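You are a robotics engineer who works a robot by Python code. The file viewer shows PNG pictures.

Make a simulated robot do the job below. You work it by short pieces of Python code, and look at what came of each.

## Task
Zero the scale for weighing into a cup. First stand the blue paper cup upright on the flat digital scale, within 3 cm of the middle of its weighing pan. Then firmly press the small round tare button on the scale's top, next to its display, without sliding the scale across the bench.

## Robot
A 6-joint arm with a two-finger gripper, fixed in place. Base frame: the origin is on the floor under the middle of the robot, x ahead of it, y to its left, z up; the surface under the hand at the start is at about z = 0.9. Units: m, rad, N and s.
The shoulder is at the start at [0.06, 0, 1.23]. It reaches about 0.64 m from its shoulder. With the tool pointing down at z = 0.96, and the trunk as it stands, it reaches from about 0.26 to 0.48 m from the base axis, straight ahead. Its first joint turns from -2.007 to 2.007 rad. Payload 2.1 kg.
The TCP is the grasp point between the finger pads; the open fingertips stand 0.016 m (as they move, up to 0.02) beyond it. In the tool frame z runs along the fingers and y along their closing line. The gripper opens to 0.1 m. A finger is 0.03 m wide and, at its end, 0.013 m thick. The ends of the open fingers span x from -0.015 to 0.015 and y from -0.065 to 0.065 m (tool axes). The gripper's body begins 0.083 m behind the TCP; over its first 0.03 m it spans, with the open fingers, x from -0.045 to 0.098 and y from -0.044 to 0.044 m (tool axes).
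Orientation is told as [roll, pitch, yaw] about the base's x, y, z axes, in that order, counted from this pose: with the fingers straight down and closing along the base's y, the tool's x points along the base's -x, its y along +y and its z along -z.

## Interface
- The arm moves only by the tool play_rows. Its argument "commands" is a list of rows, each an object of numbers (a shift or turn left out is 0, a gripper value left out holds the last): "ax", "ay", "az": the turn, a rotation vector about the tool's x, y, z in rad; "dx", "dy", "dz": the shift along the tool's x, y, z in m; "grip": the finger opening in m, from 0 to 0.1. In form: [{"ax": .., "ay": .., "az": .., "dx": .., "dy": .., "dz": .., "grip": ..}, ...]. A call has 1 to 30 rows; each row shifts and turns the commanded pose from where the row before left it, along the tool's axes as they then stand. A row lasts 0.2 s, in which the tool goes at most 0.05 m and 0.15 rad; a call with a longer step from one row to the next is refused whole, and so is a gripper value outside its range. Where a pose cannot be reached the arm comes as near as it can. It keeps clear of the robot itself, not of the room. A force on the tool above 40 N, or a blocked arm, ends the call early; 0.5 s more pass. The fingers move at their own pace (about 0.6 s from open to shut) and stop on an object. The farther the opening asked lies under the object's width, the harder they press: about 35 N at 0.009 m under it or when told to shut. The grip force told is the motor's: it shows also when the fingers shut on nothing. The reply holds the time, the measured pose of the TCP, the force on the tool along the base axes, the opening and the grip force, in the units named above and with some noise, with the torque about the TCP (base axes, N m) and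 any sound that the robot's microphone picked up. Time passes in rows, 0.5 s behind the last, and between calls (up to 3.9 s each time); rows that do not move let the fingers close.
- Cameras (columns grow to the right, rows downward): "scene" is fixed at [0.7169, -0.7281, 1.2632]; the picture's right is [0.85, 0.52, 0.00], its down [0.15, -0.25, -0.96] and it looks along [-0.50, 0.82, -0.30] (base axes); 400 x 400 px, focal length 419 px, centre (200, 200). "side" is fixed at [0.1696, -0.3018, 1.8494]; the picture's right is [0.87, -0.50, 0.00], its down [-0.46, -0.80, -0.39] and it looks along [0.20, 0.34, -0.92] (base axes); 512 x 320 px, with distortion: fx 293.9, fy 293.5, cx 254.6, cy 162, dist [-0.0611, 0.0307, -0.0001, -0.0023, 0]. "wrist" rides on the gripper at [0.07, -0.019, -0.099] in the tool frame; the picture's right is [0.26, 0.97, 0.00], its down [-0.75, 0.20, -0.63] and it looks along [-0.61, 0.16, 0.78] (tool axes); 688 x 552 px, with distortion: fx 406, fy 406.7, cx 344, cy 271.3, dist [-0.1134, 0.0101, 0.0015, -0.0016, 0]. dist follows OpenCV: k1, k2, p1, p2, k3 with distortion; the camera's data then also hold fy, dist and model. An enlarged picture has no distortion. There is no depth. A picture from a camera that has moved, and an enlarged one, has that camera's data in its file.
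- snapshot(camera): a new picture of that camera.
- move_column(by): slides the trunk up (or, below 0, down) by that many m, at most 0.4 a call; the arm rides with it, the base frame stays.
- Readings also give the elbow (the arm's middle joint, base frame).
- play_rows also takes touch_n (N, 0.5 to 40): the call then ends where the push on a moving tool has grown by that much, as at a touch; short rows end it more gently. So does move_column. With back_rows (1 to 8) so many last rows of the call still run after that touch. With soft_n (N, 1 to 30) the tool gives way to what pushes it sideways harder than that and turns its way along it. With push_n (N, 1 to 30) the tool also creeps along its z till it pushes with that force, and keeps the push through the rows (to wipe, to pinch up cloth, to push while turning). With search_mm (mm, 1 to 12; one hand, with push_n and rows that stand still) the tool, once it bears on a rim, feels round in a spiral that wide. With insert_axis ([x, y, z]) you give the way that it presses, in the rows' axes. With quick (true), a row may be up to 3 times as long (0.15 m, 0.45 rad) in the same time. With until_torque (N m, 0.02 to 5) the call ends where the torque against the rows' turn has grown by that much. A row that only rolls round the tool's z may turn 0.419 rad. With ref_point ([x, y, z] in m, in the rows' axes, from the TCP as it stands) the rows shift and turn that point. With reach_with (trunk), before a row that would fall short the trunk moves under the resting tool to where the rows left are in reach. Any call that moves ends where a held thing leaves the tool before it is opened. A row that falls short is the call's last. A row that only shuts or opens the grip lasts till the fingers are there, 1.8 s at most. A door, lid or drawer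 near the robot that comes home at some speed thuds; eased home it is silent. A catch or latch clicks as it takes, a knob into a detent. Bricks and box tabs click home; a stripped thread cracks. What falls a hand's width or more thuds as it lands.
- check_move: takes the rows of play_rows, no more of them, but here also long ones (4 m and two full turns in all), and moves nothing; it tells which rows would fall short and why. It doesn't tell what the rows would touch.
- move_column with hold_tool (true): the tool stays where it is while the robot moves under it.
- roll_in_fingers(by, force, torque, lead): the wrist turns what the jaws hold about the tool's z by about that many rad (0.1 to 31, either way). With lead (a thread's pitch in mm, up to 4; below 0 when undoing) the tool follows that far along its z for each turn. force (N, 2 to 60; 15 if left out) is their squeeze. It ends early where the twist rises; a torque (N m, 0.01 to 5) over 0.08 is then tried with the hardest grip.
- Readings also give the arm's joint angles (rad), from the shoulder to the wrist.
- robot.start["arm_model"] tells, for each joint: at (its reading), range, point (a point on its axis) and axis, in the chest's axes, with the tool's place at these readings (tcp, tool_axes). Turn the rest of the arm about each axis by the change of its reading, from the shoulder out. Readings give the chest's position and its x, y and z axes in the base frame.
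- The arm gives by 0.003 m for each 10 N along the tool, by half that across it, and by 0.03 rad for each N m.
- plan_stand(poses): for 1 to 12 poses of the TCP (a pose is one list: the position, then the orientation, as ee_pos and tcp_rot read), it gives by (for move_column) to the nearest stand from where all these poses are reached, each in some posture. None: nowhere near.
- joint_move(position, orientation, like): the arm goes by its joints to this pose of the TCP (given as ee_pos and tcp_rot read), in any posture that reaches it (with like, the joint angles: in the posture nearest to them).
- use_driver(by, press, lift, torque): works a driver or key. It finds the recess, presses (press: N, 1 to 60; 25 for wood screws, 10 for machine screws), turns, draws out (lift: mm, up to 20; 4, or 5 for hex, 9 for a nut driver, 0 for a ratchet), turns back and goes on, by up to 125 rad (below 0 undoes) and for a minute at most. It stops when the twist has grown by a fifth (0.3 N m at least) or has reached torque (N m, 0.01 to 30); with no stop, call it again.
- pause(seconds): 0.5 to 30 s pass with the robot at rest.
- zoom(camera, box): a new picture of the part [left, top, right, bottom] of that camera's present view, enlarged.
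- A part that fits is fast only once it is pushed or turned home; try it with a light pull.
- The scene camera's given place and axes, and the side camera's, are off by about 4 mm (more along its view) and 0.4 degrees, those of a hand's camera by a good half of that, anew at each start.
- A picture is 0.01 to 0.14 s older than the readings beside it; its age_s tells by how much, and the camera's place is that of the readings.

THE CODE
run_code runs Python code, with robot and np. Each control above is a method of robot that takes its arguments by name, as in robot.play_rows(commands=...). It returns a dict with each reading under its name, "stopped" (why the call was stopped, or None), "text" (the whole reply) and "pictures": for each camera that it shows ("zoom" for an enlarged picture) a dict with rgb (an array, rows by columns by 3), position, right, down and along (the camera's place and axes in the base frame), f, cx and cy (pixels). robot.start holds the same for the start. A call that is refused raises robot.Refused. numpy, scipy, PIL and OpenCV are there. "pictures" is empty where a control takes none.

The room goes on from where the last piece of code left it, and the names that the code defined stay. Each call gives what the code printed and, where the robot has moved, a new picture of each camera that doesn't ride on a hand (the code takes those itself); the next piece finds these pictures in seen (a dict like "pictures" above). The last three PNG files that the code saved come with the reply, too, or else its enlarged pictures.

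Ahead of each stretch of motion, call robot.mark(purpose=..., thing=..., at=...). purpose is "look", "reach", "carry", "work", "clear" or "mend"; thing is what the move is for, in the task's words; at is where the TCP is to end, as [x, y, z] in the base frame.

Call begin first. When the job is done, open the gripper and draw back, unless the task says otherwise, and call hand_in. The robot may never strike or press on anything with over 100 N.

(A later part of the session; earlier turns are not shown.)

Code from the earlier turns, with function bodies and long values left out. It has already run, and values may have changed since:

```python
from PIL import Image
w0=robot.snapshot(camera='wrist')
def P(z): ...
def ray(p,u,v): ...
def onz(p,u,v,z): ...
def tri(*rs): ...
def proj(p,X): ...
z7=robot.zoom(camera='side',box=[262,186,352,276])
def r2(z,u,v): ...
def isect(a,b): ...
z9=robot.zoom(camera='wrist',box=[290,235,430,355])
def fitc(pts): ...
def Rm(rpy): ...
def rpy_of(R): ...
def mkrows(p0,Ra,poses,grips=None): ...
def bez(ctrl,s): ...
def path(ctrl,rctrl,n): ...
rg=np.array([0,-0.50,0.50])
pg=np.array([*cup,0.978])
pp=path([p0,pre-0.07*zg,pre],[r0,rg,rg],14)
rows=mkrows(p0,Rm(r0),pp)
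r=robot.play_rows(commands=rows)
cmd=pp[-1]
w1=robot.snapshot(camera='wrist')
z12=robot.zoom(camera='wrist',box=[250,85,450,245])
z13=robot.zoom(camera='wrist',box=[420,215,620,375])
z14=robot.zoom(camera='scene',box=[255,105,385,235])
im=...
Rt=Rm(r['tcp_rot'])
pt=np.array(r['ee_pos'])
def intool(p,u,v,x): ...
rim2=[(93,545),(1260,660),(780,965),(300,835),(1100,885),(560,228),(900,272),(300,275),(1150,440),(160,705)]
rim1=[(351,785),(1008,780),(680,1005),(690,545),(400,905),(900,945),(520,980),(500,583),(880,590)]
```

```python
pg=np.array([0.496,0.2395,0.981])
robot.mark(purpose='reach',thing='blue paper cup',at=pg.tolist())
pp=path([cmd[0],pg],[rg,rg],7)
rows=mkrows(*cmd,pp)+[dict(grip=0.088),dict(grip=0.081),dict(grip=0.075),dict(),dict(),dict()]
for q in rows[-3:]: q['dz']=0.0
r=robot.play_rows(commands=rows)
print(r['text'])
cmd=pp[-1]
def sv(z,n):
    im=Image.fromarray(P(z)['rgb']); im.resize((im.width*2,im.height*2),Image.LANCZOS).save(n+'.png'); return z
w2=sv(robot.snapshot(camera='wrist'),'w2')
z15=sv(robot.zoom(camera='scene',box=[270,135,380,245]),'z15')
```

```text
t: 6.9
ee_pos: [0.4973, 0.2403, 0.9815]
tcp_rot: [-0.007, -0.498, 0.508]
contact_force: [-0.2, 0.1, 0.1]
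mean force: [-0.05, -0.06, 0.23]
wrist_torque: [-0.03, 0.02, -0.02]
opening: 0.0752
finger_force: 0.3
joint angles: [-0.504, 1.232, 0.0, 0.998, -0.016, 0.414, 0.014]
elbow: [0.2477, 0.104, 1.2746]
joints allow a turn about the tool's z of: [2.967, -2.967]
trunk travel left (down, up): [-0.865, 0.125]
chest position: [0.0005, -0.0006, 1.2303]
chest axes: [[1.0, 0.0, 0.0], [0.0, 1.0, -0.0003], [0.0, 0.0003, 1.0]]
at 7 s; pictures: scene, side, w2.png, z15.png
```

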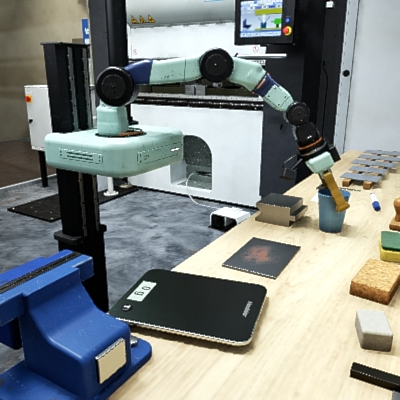

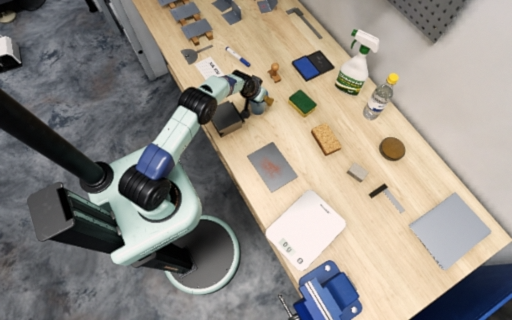

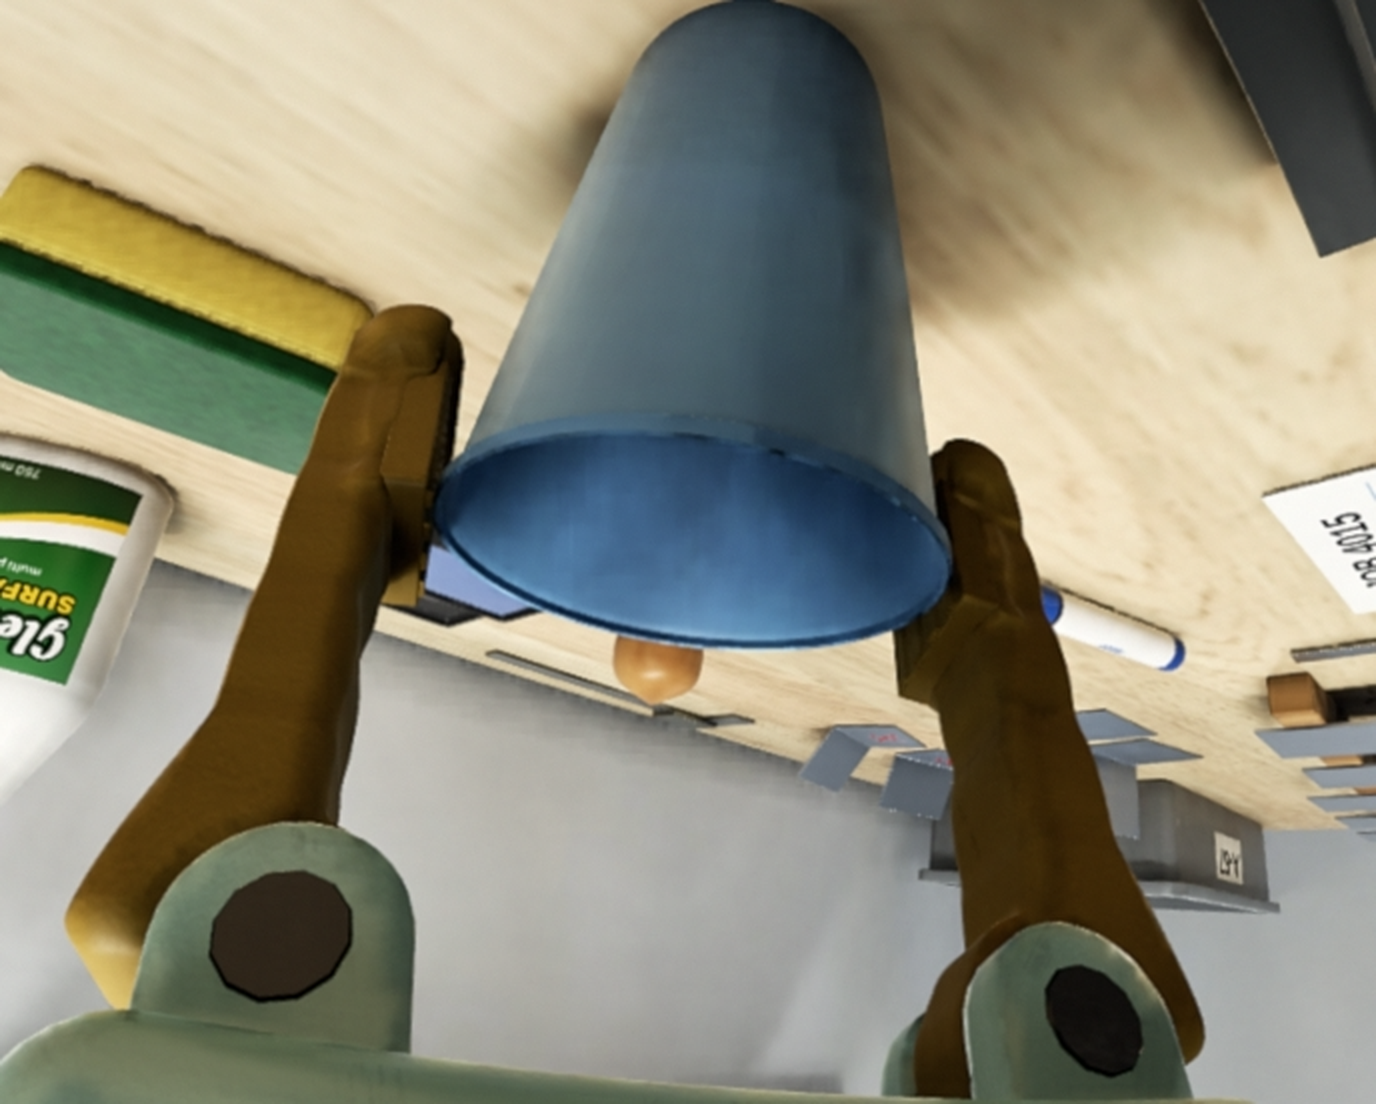

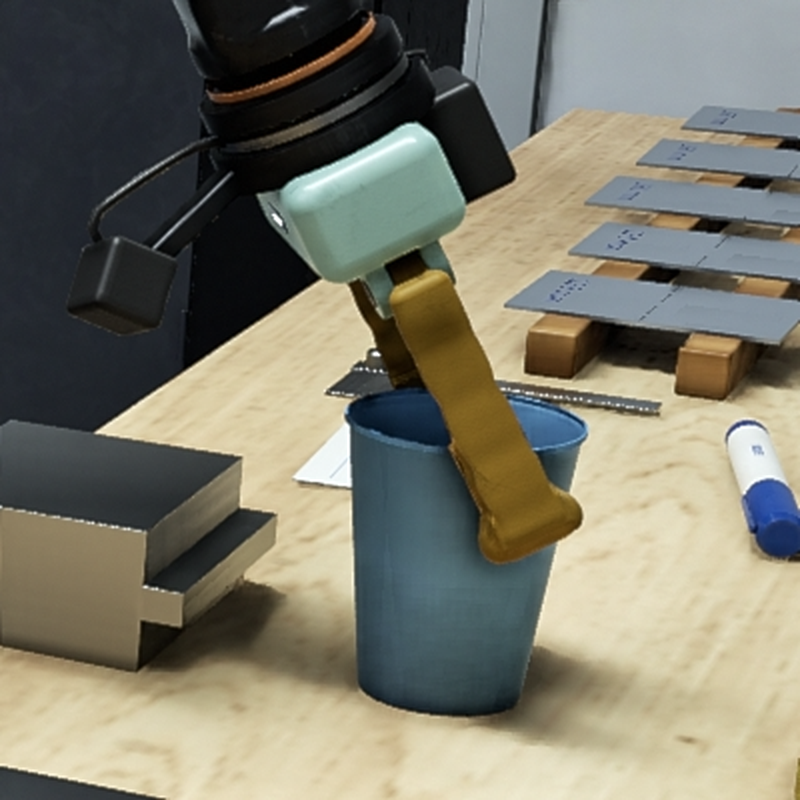

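```python
r=robot.play_rows(commands=[dict(grip=0.0718)])
print(r['text'])
w3=sv(robot.snapshot(camera='wrist'),'w3')
z16=sv(robot.zoom(camera='scene',box=[270,135,380,245]),'z16')
```

```text
t: 7.5
ee_pos: [0.4973, 0.2405, 0.9814]
tcp_rot: [-0.008, -0.498, 0.508]
contact_force: [1.0, -0.5, -0.6]
mean force: [-0.04, 0.21, 0.37]
wrist_torque: [0.02, 0.0, 0.01]
opening: 0.0723
finger_force: 2.1
joint angles: [-0.506, 1.234, 0.0, 0.995, -0.019, 0.415, 0.017]
elbow: [0.2477, 0.104, 1.2746]
joints allow a turn about the tool's z of: [2.967, -2.967]
trunk travel left (down, up): [-0.865, 0.125]
chest position: [0.0005, -0.0007, 1.2303]
chest axes: [[1.0, 0.0, 0.0], [0.0, 1.0, -0.0002], [0.0, 0.0002, 1.0]]
at 8 s; pictures: scene, side, w3.png, z16.png
```

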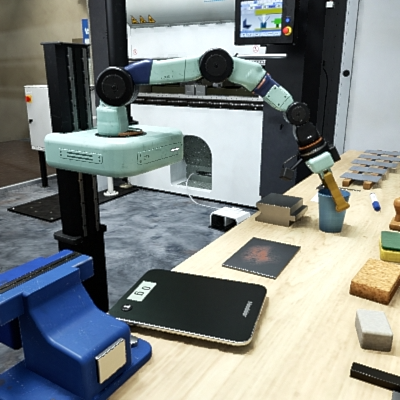

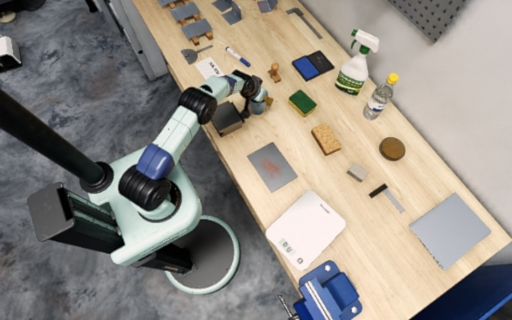

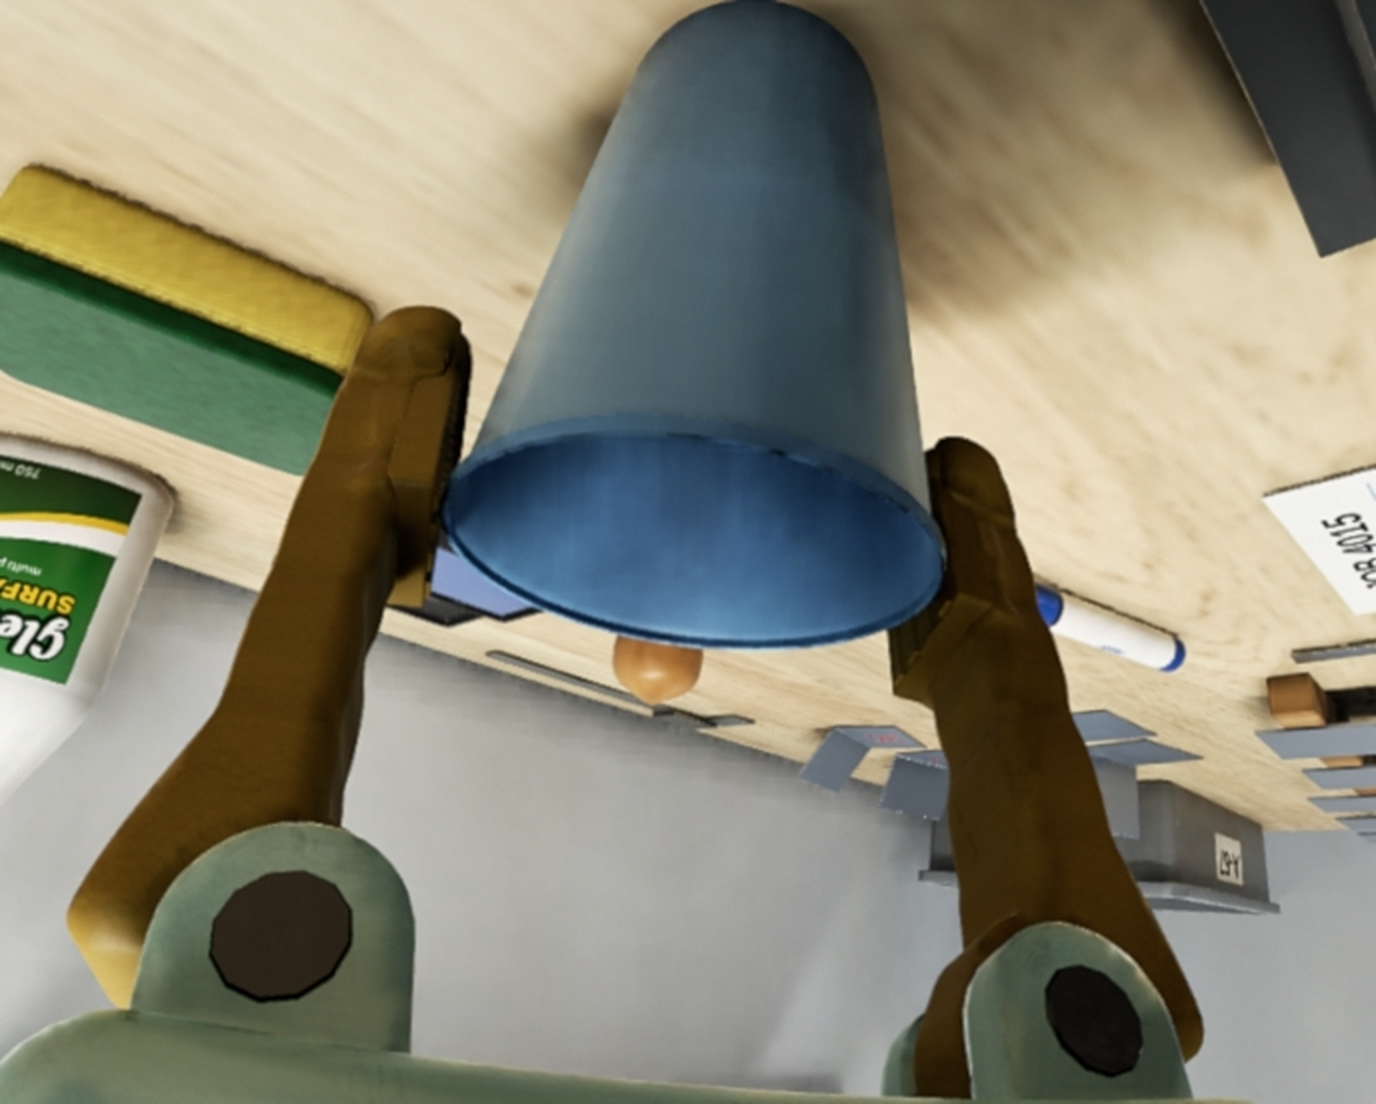

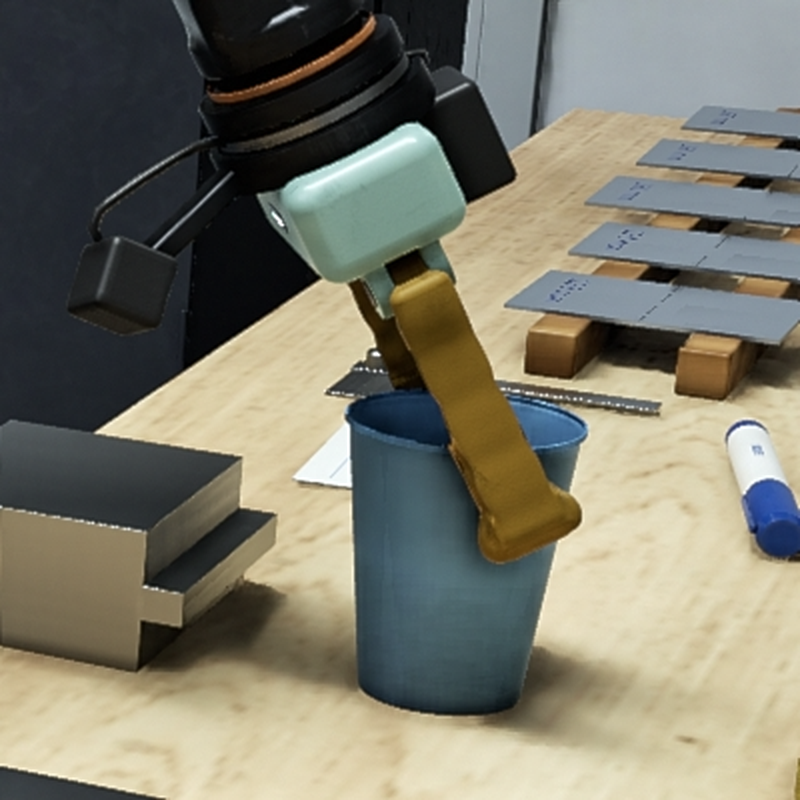

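```python
pl=np.array([0.408,-0.234,0.999]); rl=np.array([0,-0.5,-0.59])
robot.mark(purpose='carry',thing='blue paper cup',at=pl.tolist())
pa=pl+[0,0,0.015]
pp=path([cmd[0],cmd[0]+[0,0,0.09],[0.50,0.0,1.06],pa+[0,0,0.06],pa],[rg,rg,(rg+rl)/2,rl,rl],26)
rows=mkrows(*cmd,pp)
print(max(np.linalg.norm([q['dx'],q['dy'],q['dz']]) for q in rows),max(np.linalg.norm([q['ax'],q['ay'],q['az']]) for q in rows))
ck=robot.check_move(commands=rows)['text'];print(ck)
if 'every row is in reach' in ck:
    r=robot.play_rows(commands=rows)
    print(r['text'])
    cmd=pp[-1]
    w4=sv(robot.snapshot(camera='wrist'),'w4')
    z17=sv(robot.zoom(camera='scene',box=[105,185,275,355]),'z17')
    z18=sv(robot.zoom(camera='side',box=[262,186,352,276]),'z18')
```

```text
0.04147728292153431 0.09372473541707857
every row is in reach
t: 13.0
ee_pos: [0.4081, -0.2341, 1.015]
tcp_rot: [0.002, -0.499, -0.592]
contact_force: [0.6, -1.0, 0.6]
wrist_torque: [0.0, 0.01, 0.01]
opening: 0.0723
finger_force: 1.3
joint angles: [0.595, 0.805, 0.0, 1.752, 0.042, 0.084, -0.044]
elbow: [0.2078, -0.1018, 1.3599]
joints allow a turn about the tool's z of: [3.142, -3.142]
trunk travel left (down, up): [-0.865, 0.125]
chest position: [0.0006, -0.0009, 1.2303]
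chest axes: [[1.0, 0.0, -0.0001], [0.0, 1.0, 0.0], [0.0001, 0.0, 1.0]]
at 13 s; pictures: scene, side, w4.png, z17.png, z18.png
```

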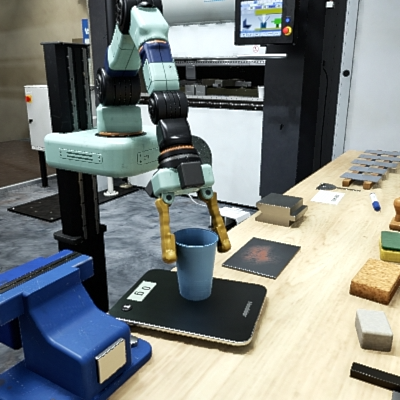

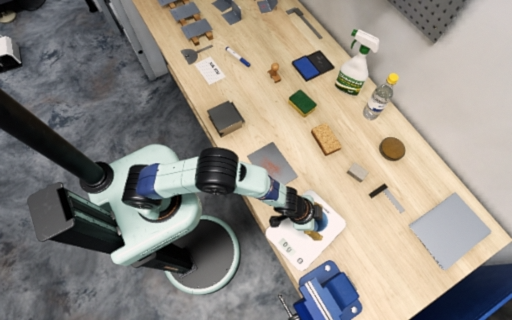

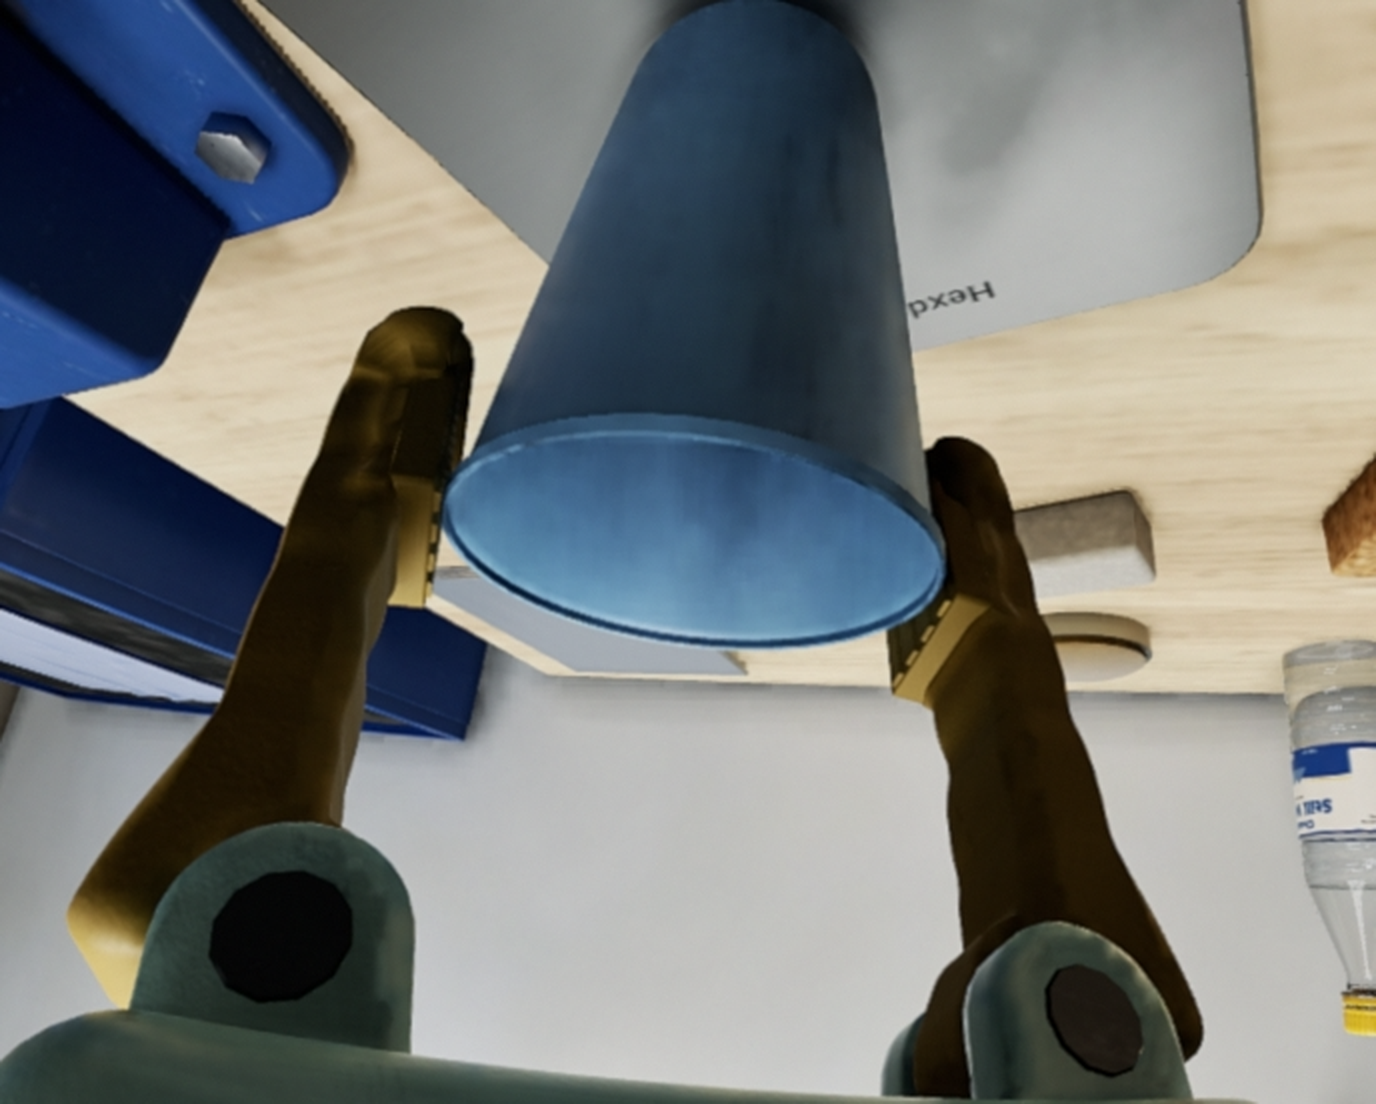

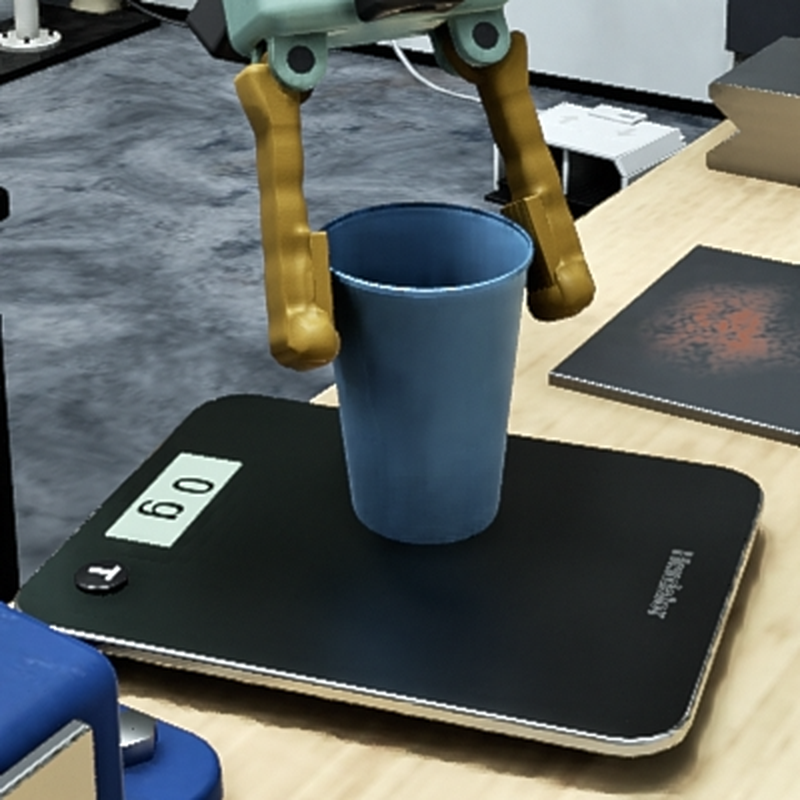

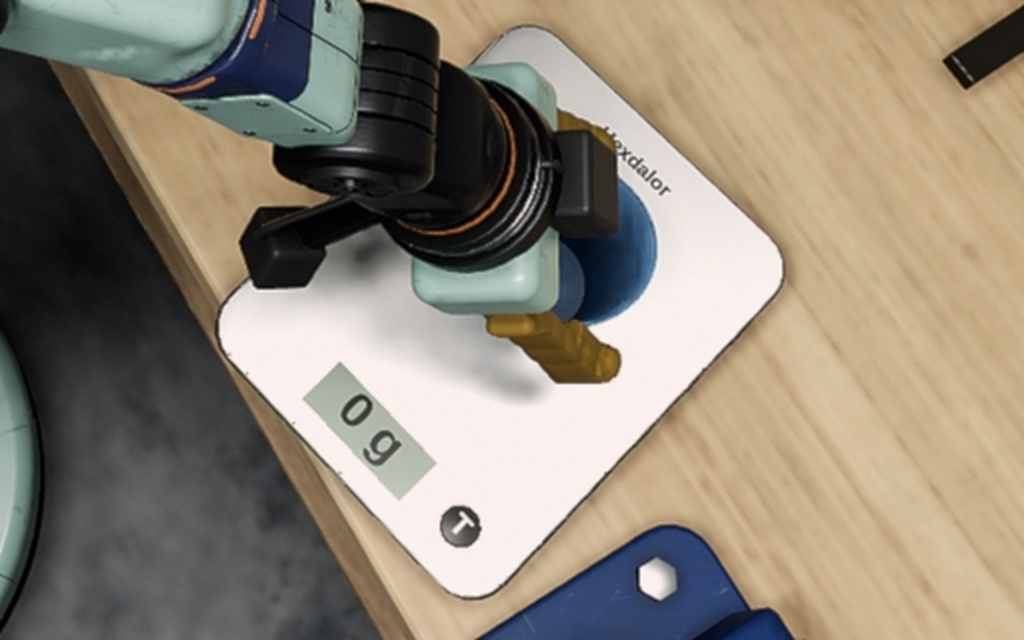

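```python
z19=sv(robot.zoom(camera='scene',box=[155,222,239,306]),'z19')
z20=sv(robot.zoom(camera='side',box=[298,204,334,236]),'z20')
for h in (1.018,1.022,1.026):
    print(h,fitc([onz(P(z17),u/2,v/2,h) for u,v in [(533,250),(430,293),(420,202),(345,279),(345,216),(500,214),(505,278)]]),fitc([onz(P(z18),u/2,v/2,h) for u,v in [(621,179),(645,205),(658,250),(645,292),(615,317),(588,325)]]))
for h in (.926,.930,.934):
    print(h,fitc([onz(P(z17),u/2,v/2,h) for u,v in [(353,508),(375,534),(425,545),(475,536),(499,510)]]))
print('H',tri(r2(z17,683,551),r2(z7,602,131)),tri(r2(z17,683,551),r2(z7,602,131),r2(w4,995,289)),onz(P(w4),995/2,289/2,.918))
print('bolt',tri(r2(z7,657,579),r2(w4,226,157)))
```

```text
1.018 (array([ 0.3987, -0.2196,  0.0378]), np.float64(0.0014749977560861091)) (array([ 0.4089, -0.2408,  0.0333]), np.float64(0.0002346471572442499))
1.022 (array([ 0.4039, -0.2279,  0.0372]), np.float64(0.0014509358012470691)) (array([ 0.4078, -0.2411,  0.0332]), np.float64(0.00023351823175412484))
1.026 (array([ 0.4091, -0.2362,  0.0366]), np.float64(0.0014268738465253311)) (array([ 0.4066, -0.2413,  0.033 ]), np.float64(0.00023238930624188553))
0.926 (array([ 0.4037, -0.2255,  0.0246]), np.float64(0.0002503978078085313))
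0.93 (array([ 0.4074, -0.2314,  0.0244]), np.float64(0.00024742748965364894))
0.934 (array([ 0.4111, -0.2374,  0.0241]), np.float64(0.00024445717149951945))
H (array([ 0.4813, -0.195 ,  0.9164]), [0.0032068847928426623, 0.0032068847928426974]) (array([ 0.4816, -0.1922,  0.9162]), [0.00165788223522869, 0.005315454733064963, 0.004087077153346074]) [ 0.4819 -0.1884  0.918 ]
bolt (array([ 0.388 , -0.3699,  0.9154]), [0.0021211357844136075, 0.002121135784413601])
at 13 s; pictures: z19.png, z20.png
```

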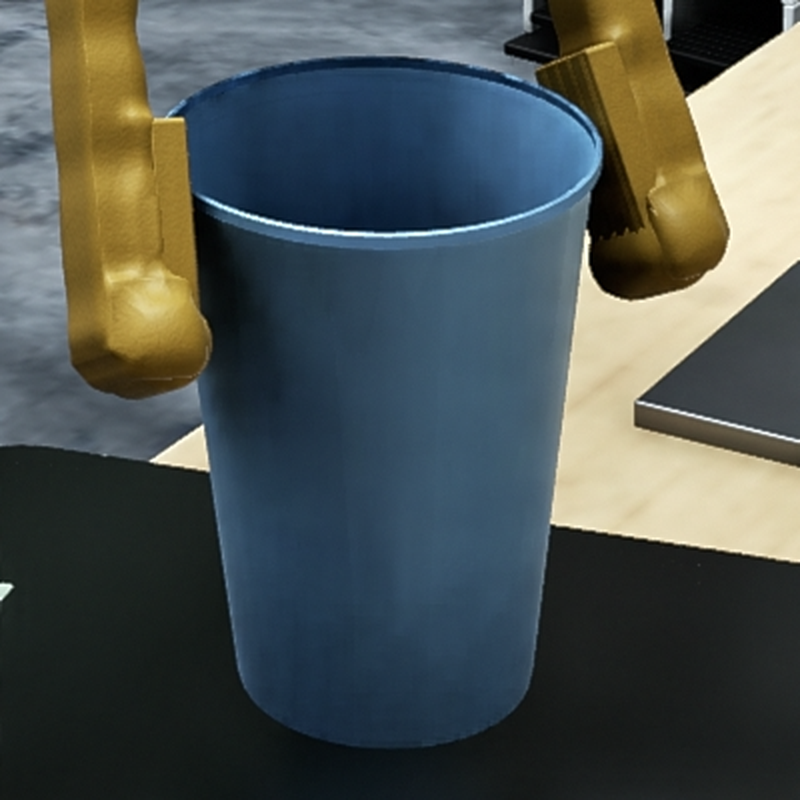

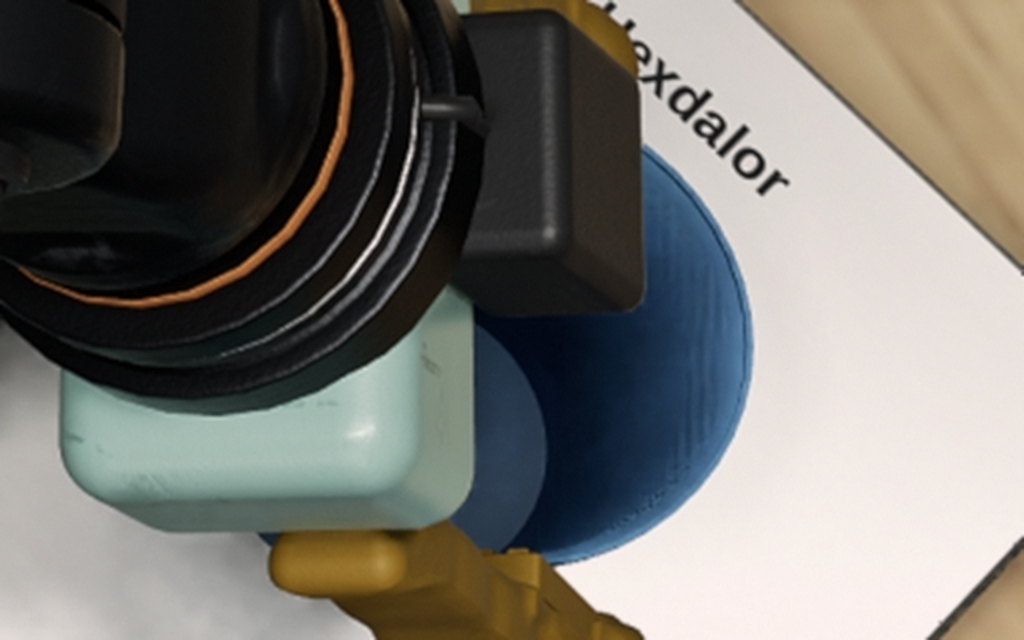

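```python
pl=np.array([0.408,-0.234,1.001])
robot.mark(purpose='carry',thing='blue paper cup',at=pl.tolist())
pp=[(cmd[0]-[0,0,d],cmd[1]) for d in (0.003,0.0065,0.009,0.0108,0.012,0.013)]
r=robot.play_rows(commands=mkrows(*cmd,pp),touch_n=1.5)
print(r['text'])
cmd=pp[-1]
w5=sv(robot.snapshot(camera='wrist'),'w5')
z21=sv(robot.zoom(camera='scene',box=[105,185,275,355]),'z21')
```

```text
t: 14.6
ee_pos: [0.4084, -0.2334, 1.0014]
tcp_rot: [0.002, -0.501, -0.59]
contact_force: [-0.4, 0.7, 0.7]
wrist_torque: [-0.03, 0.01, -0.03]
opening: 0.0723
finger_force: 1.5
joint angles: [0.593, 0.853, 0.0, 1.742, 0.061, 0.047, -0.063]
elbow: [0.2148, -0.1024, 1.3523]
joints allow a turn about the tool's z of: [3.316, -3.316]
trunk travel left (down, up): [-0.865, 0.125]
chest position: [0.0005, -0.0008, 1.2303]
chest axes: [[1.0, 0.0, 0.0], [0.0, 1.0, 0.0], [0.0, 0.0, 1.0]]
at 15 s; pictures: scene, side, w5.png, z21.png
```

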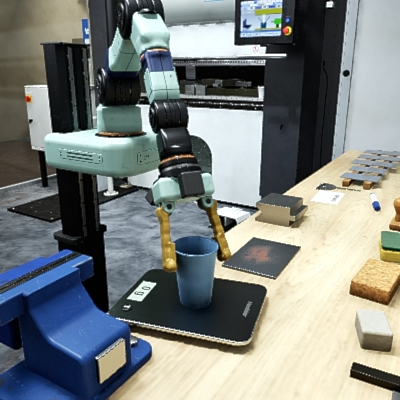

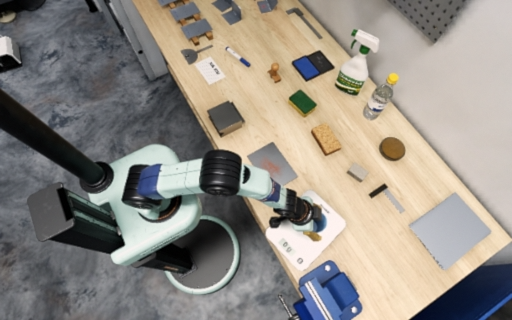

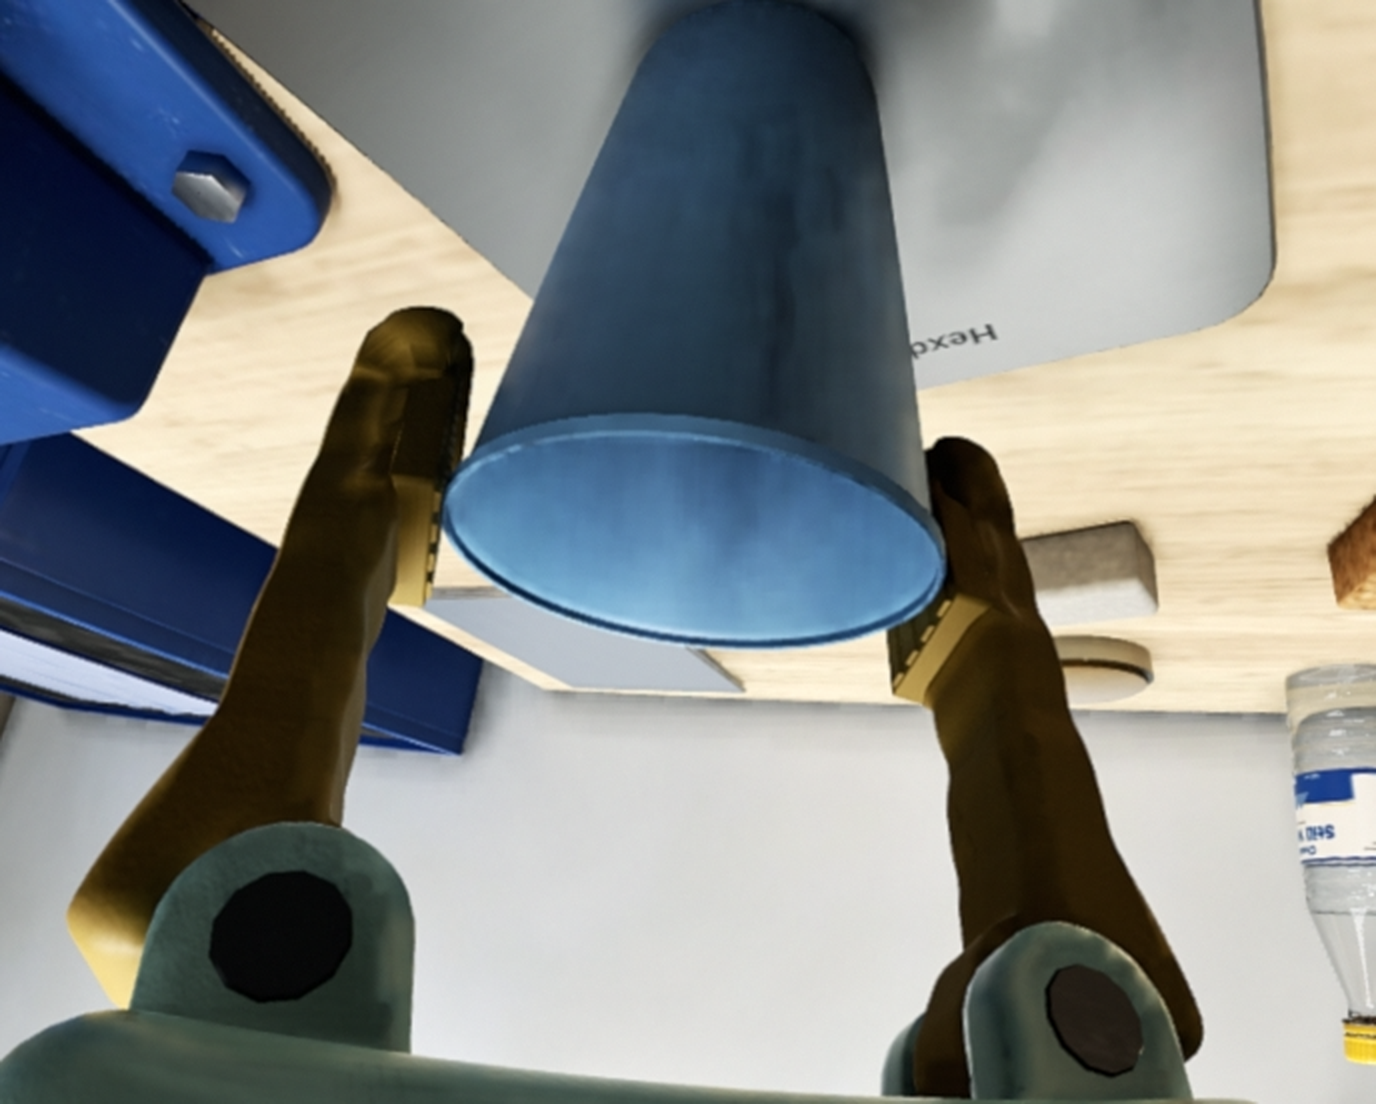

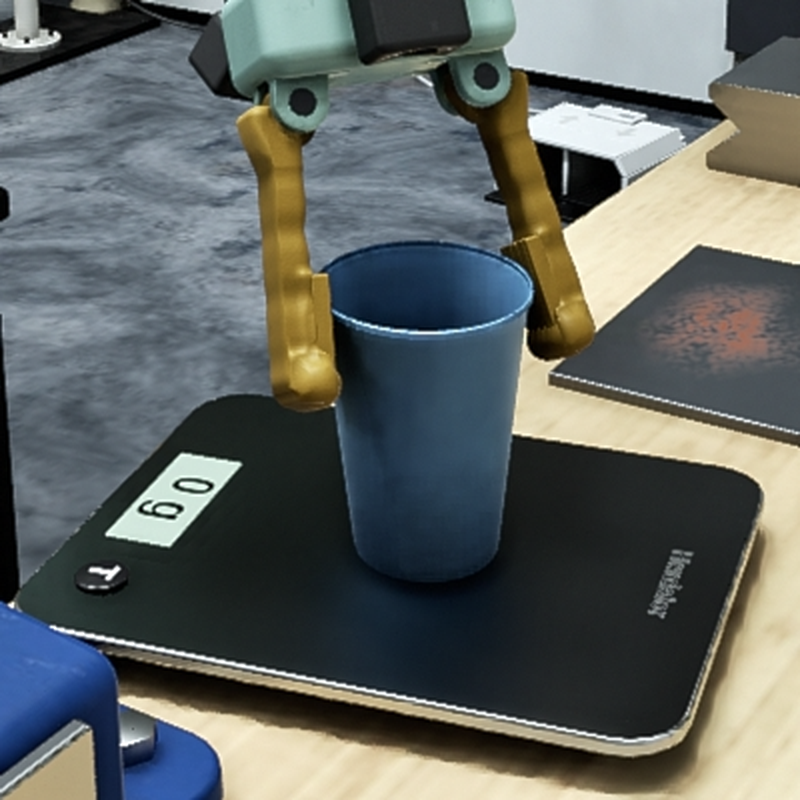

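```python
robot.mark(purpose='carry',thing='blue paper cup',at=[0.408,-0.234,0.998])
pp=[(cmd[0]-[0,0,d],cmd[1]) for d in np.arange(1,8)*0.0008]
r=robot.play_rows(commands=mkrows(*cmd,pp),touch_n=1.2)
print(r['text'])
w6=sv(robot.snapshot(camera='wrist'),'w6')
z22=sv(robot.zoom(camera='scene',box=[105,185,275,355]),'z22')
```

```text
t: 16.3
ee_pos: [0.4093, -0.2336, 0.9991]
tcp_rot: [0.002, -0.499, -0.591]
contact_force: [-0.1, -0.3, -0.7]
wrist_torque: [0.0, 0.0, -0.01]
opening: 0.0723
finger_force: 0.8
joint angles: [0.592, 0.862, 0.0, 1.74, 0.058, 0.038, -0.058]
elbow: [0.2105, -0.1026, 1.3504]
joints allow a turn about the tool's z of: [3.491, -3.491]
trunk travel left (down, up): [-0.865, 0.125]
chest position: [0.0005, -0.0009, 1.2303]
chest axes: [[1.0, 0.0, 0.0], [0.0, 1.0, 0.0], [0.0, 0.0, 1.0]]
stopped in row 6: the force on the tool changed by as much as was asked; the commanded pose now lies on the row's line, as far along as the tool got
at 16 s; pictures: scene, side, w6.png, z22.png
```

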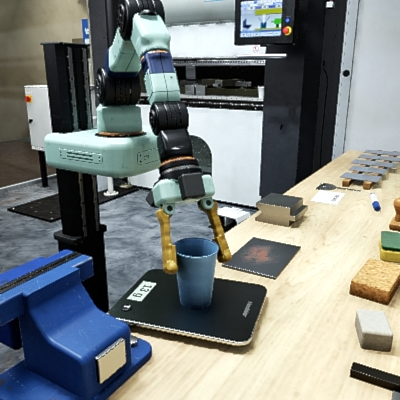

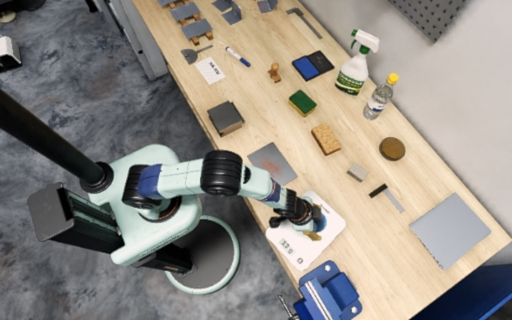

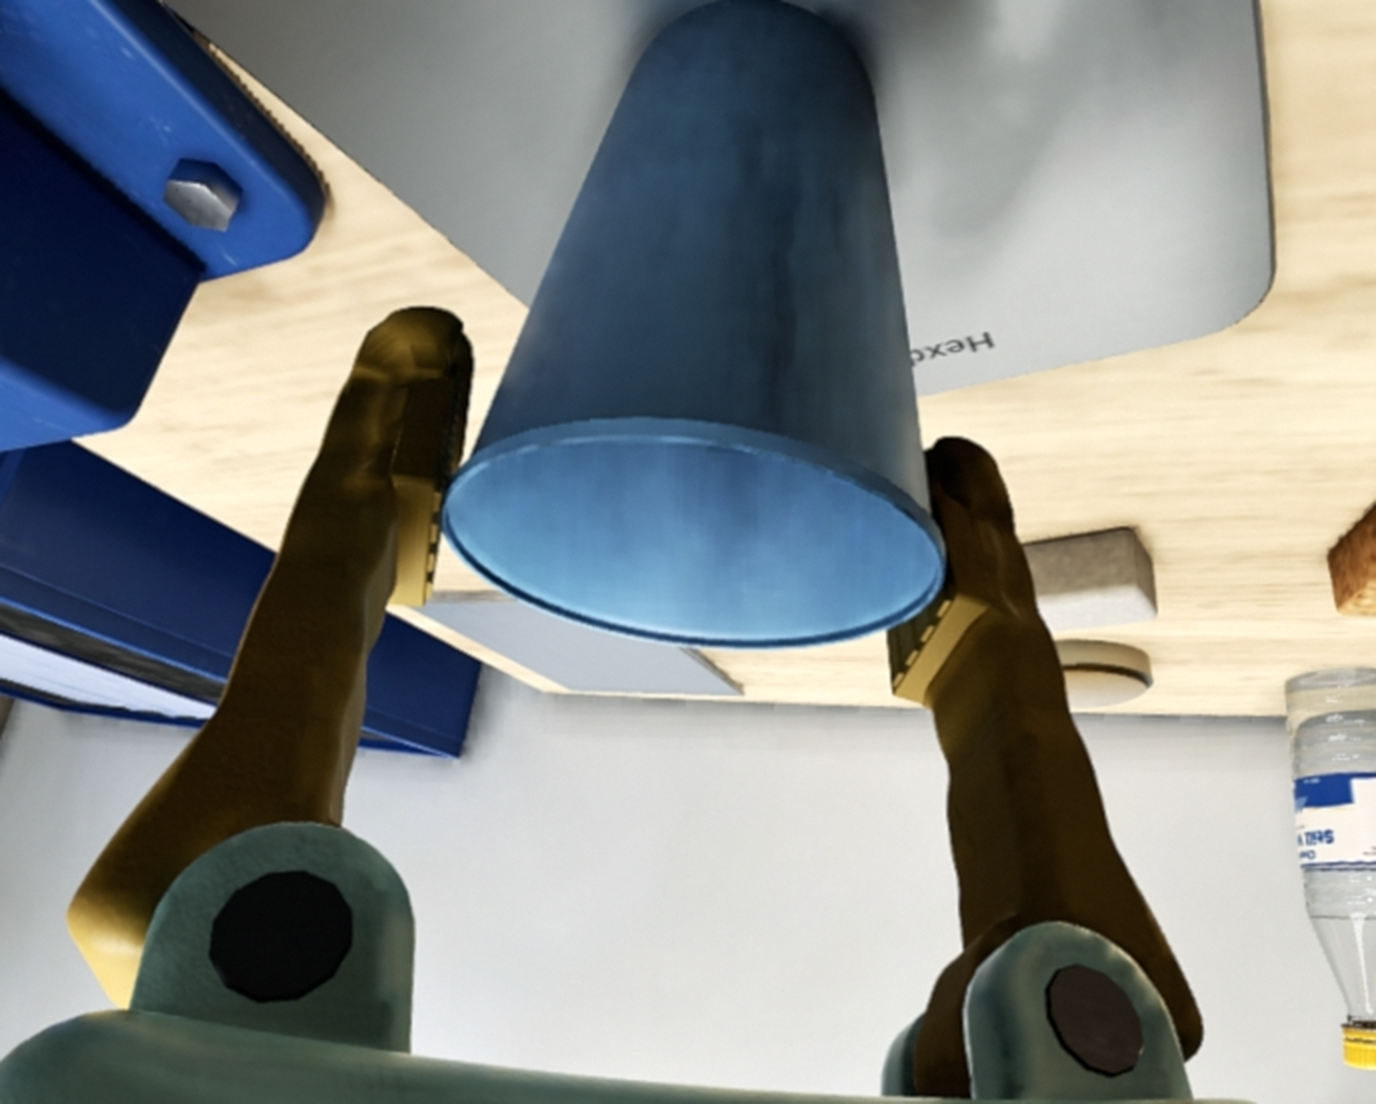

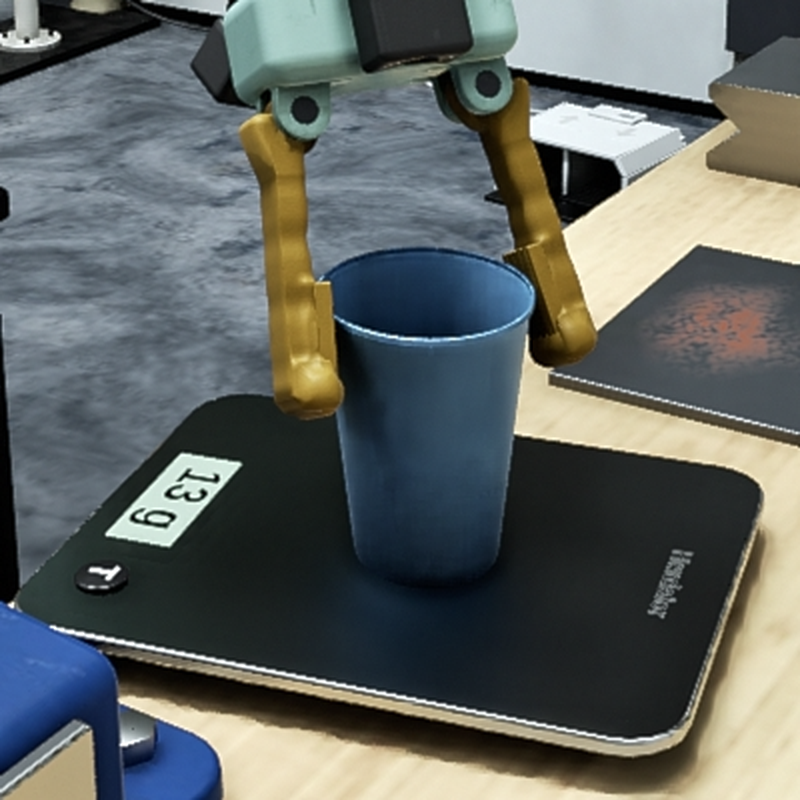

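```python
cmd=(np.array([0.408,-0.234,0.999]),cmd[1])
up=cmd[0]+np.array([-0.014,0.009,0.052])
pp1=path([cmd[0],up],[rl,rl],5)
rows1=[dict(grip=0.098)]+mkrows(*cmd,pp1)
btn=np.array([0.327,-0.305,0.920]); rb=np.array([0,0,-0.88])
pb=btn+[0,0,0.045]
pp2=path([up,up+[-0.02,-0.02,0.025],[btn[0],btn[1],1.10],[btn[0],btn[1],1.04],pb],[rl,(rl*2+rb)/3,rb,rb,rb],15)
gr=[None,None,None,0.08,0.055,0.03,0.0]+[None]*8
rows2=mkrows(*pp1[-1],pp2,gr)
print(max(np.linalg.norm([q['dx'],q['dy'],q['dz']]) for q in rows2),max(np.linalg.norm([q['ax'],q['ay'],q['az']]) for q in rows2))
cc=np.array([0.405,-0.231]);ok=True
for i,(q,Q) in enumerate(pp2):
    w=0.065 if i<10 else 0.02
    T=np.array([q+Q@[x,y,0.02] for x in(-.015,.015) for y in np.linspace(-w,w,9)])
    cl=np.maximum(np.linalg.norm(T[:,:2]-cc,axis=1)-0.038,T[:,2]-1.011).min()
    vc=np.maximum(T[:,1]+0.358,T[:,2]-1.025).min()
    print(i,q,round(cl,3),round(vc,3)); ok&=cl>0.012 and vc>0.008
ck=robot.check_move(commands=rows1+rows2)['text'];print(ck,ok)
if ok and 'every row is in reach' in ck:
    robot.mark(purpose='clear',thing='blue paper cup',at=up.tolist())
    r=robot.play_rows(commands=rows1);print(r['text'])
    if not r['stopped']:
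        robot.mark(purpose='reach',thing='tare button',at=pb.tolist())
        r=robot.play_rows(commands=rows2);print(r['text'])
        cmd=pp2[-1]
    w7=sv(robot.snapshot(camera='wrist'),'w7')
    z23=sv(robot.zoom(camera='scene',box=[65,175,245,355]),'z23')
```

```text
0.01932466946727691 0.08689156805486825
0 [ 0.393  -0.2261  1.0523] 0.017 0.065
1 [ 0.3898 -0.2294  1.0558] 0.02 0.062
2 [ 0.3842 -0.2355  1.061 ] 0.026 0.057
3 [ 0.3765 -0.2444  1.0667] 0.032 0.05
4 [ 0.367  -0.2556  1.0714] 0.037 0.04
5 [ 0.3568 -0.2679  1.0733] 0.04 0.032
6 [ 0.3472 -0.2797  1.0708] 0.038 0.028
7 [ 0.3392 -0.2897  1.0629] 0.031 0.019
8 [ 0.3333 -0.297   1.0497] 0.018 0.006
9 [ 0.3297 -0.3015  1.0326] 0.001 0.003
10 [ 0.3279 -0.3039  1.0135] 0.048 0.03
11 [ 0.3272 -0.3047  0.9949] 0.049 0.029
12 [ 0.327  -0.305   0.9793] 0.05 0.029
13 [ 0.327  -0.305   0.9688] 0.05 0.029
14 [ 0.327 -0.305  0.965] 0.05 0.029
every row is in reach False
at 16 s; pictures: scene, side
```

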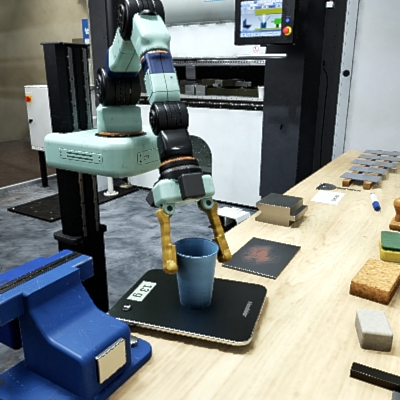

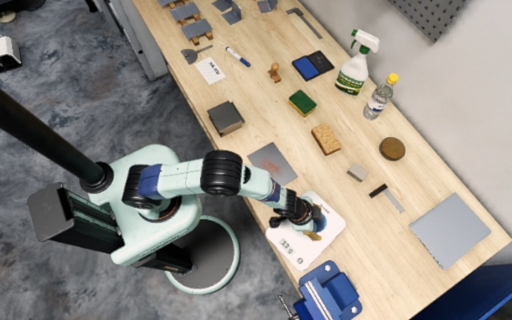

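```python
gr=[None,0.06,0.0]+[None]*12
rows2=mkrows(*pp1[-1],pp2,gr)
robot.mark(purpose='clear',thing='blue paper cup',at=up.tolist())
r=robot.play_rows(commands=rows1);print(r['text'])
if not r['stopped'] and r['ee_pos'][2]>1.047:
    robot.mark(purpose='reach',thing='tare button',at=pb.tolist())
    r=robot.play_rows(commands=rows2);print(r['text'])
    cmd=pp2[-1]
w7=sv(robot.snapshot(camera='wrist'),'w7')
z23=sv(robot.zoom(camera='scene',box=[65,175,245,355]),'z23')
```

```text
t: 18.3
ee_pos: [0.395, -0.226, 1.0526]
tcp_rot: [0.002, -0.502, -0.589]
contact_force: [0.4, 0.0, -0.1]
wrist_torque: [-0.03, -0.01, 0.01]
opening: 0.0979
finger_force: 0.1
joint angles: [0.595, 0.635, 0.0, 1.866, 0.028, 0.141, -0.031]
elbow: [0.1883, -0.0856, 1.3889]
joints allow a turn about the tool's z of: [3.142, -3.142]
trunk travel left (down, up): [-0.865, 0.125]
chest position: [0.0005, -0.0008, 1.2303]
chest axes: [[1.0, 0.0, 0.0], [0.0, 1.0, -0.0001], [0.0, 0.0001, 1.0]]
t: 21.6
ee_pos: [0.3284, -0.3048, 0.9648]
tcp_rot: [0.001, -0.004, -0.879]
contact_force: [0.2, 0.1, 0.1]
wrist_torque: [-0.01, 0.01, -0.01]
opening: 0.0
finger_force: 33.1
joint angles: [0.852, 1.271, 0.0, 0.857, 0.0, 1.011, 0.03]
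elbow: [0.203, -0.1654, 1.2673]
joints allow a turn about the tool's z of: [2.967, -2.967]
trunk travel left (down, up): [-0.865, 0.125]
chest position: [0.0006, -0.0009, 1.2303]
chest axes: [[1.0, 0.0, -0.0001], [0.0, 1.0, 0.0], [0.0001, 0.0, 1.0]]
at 22 s; pictures: scene, side, w7.png, z23.png
```

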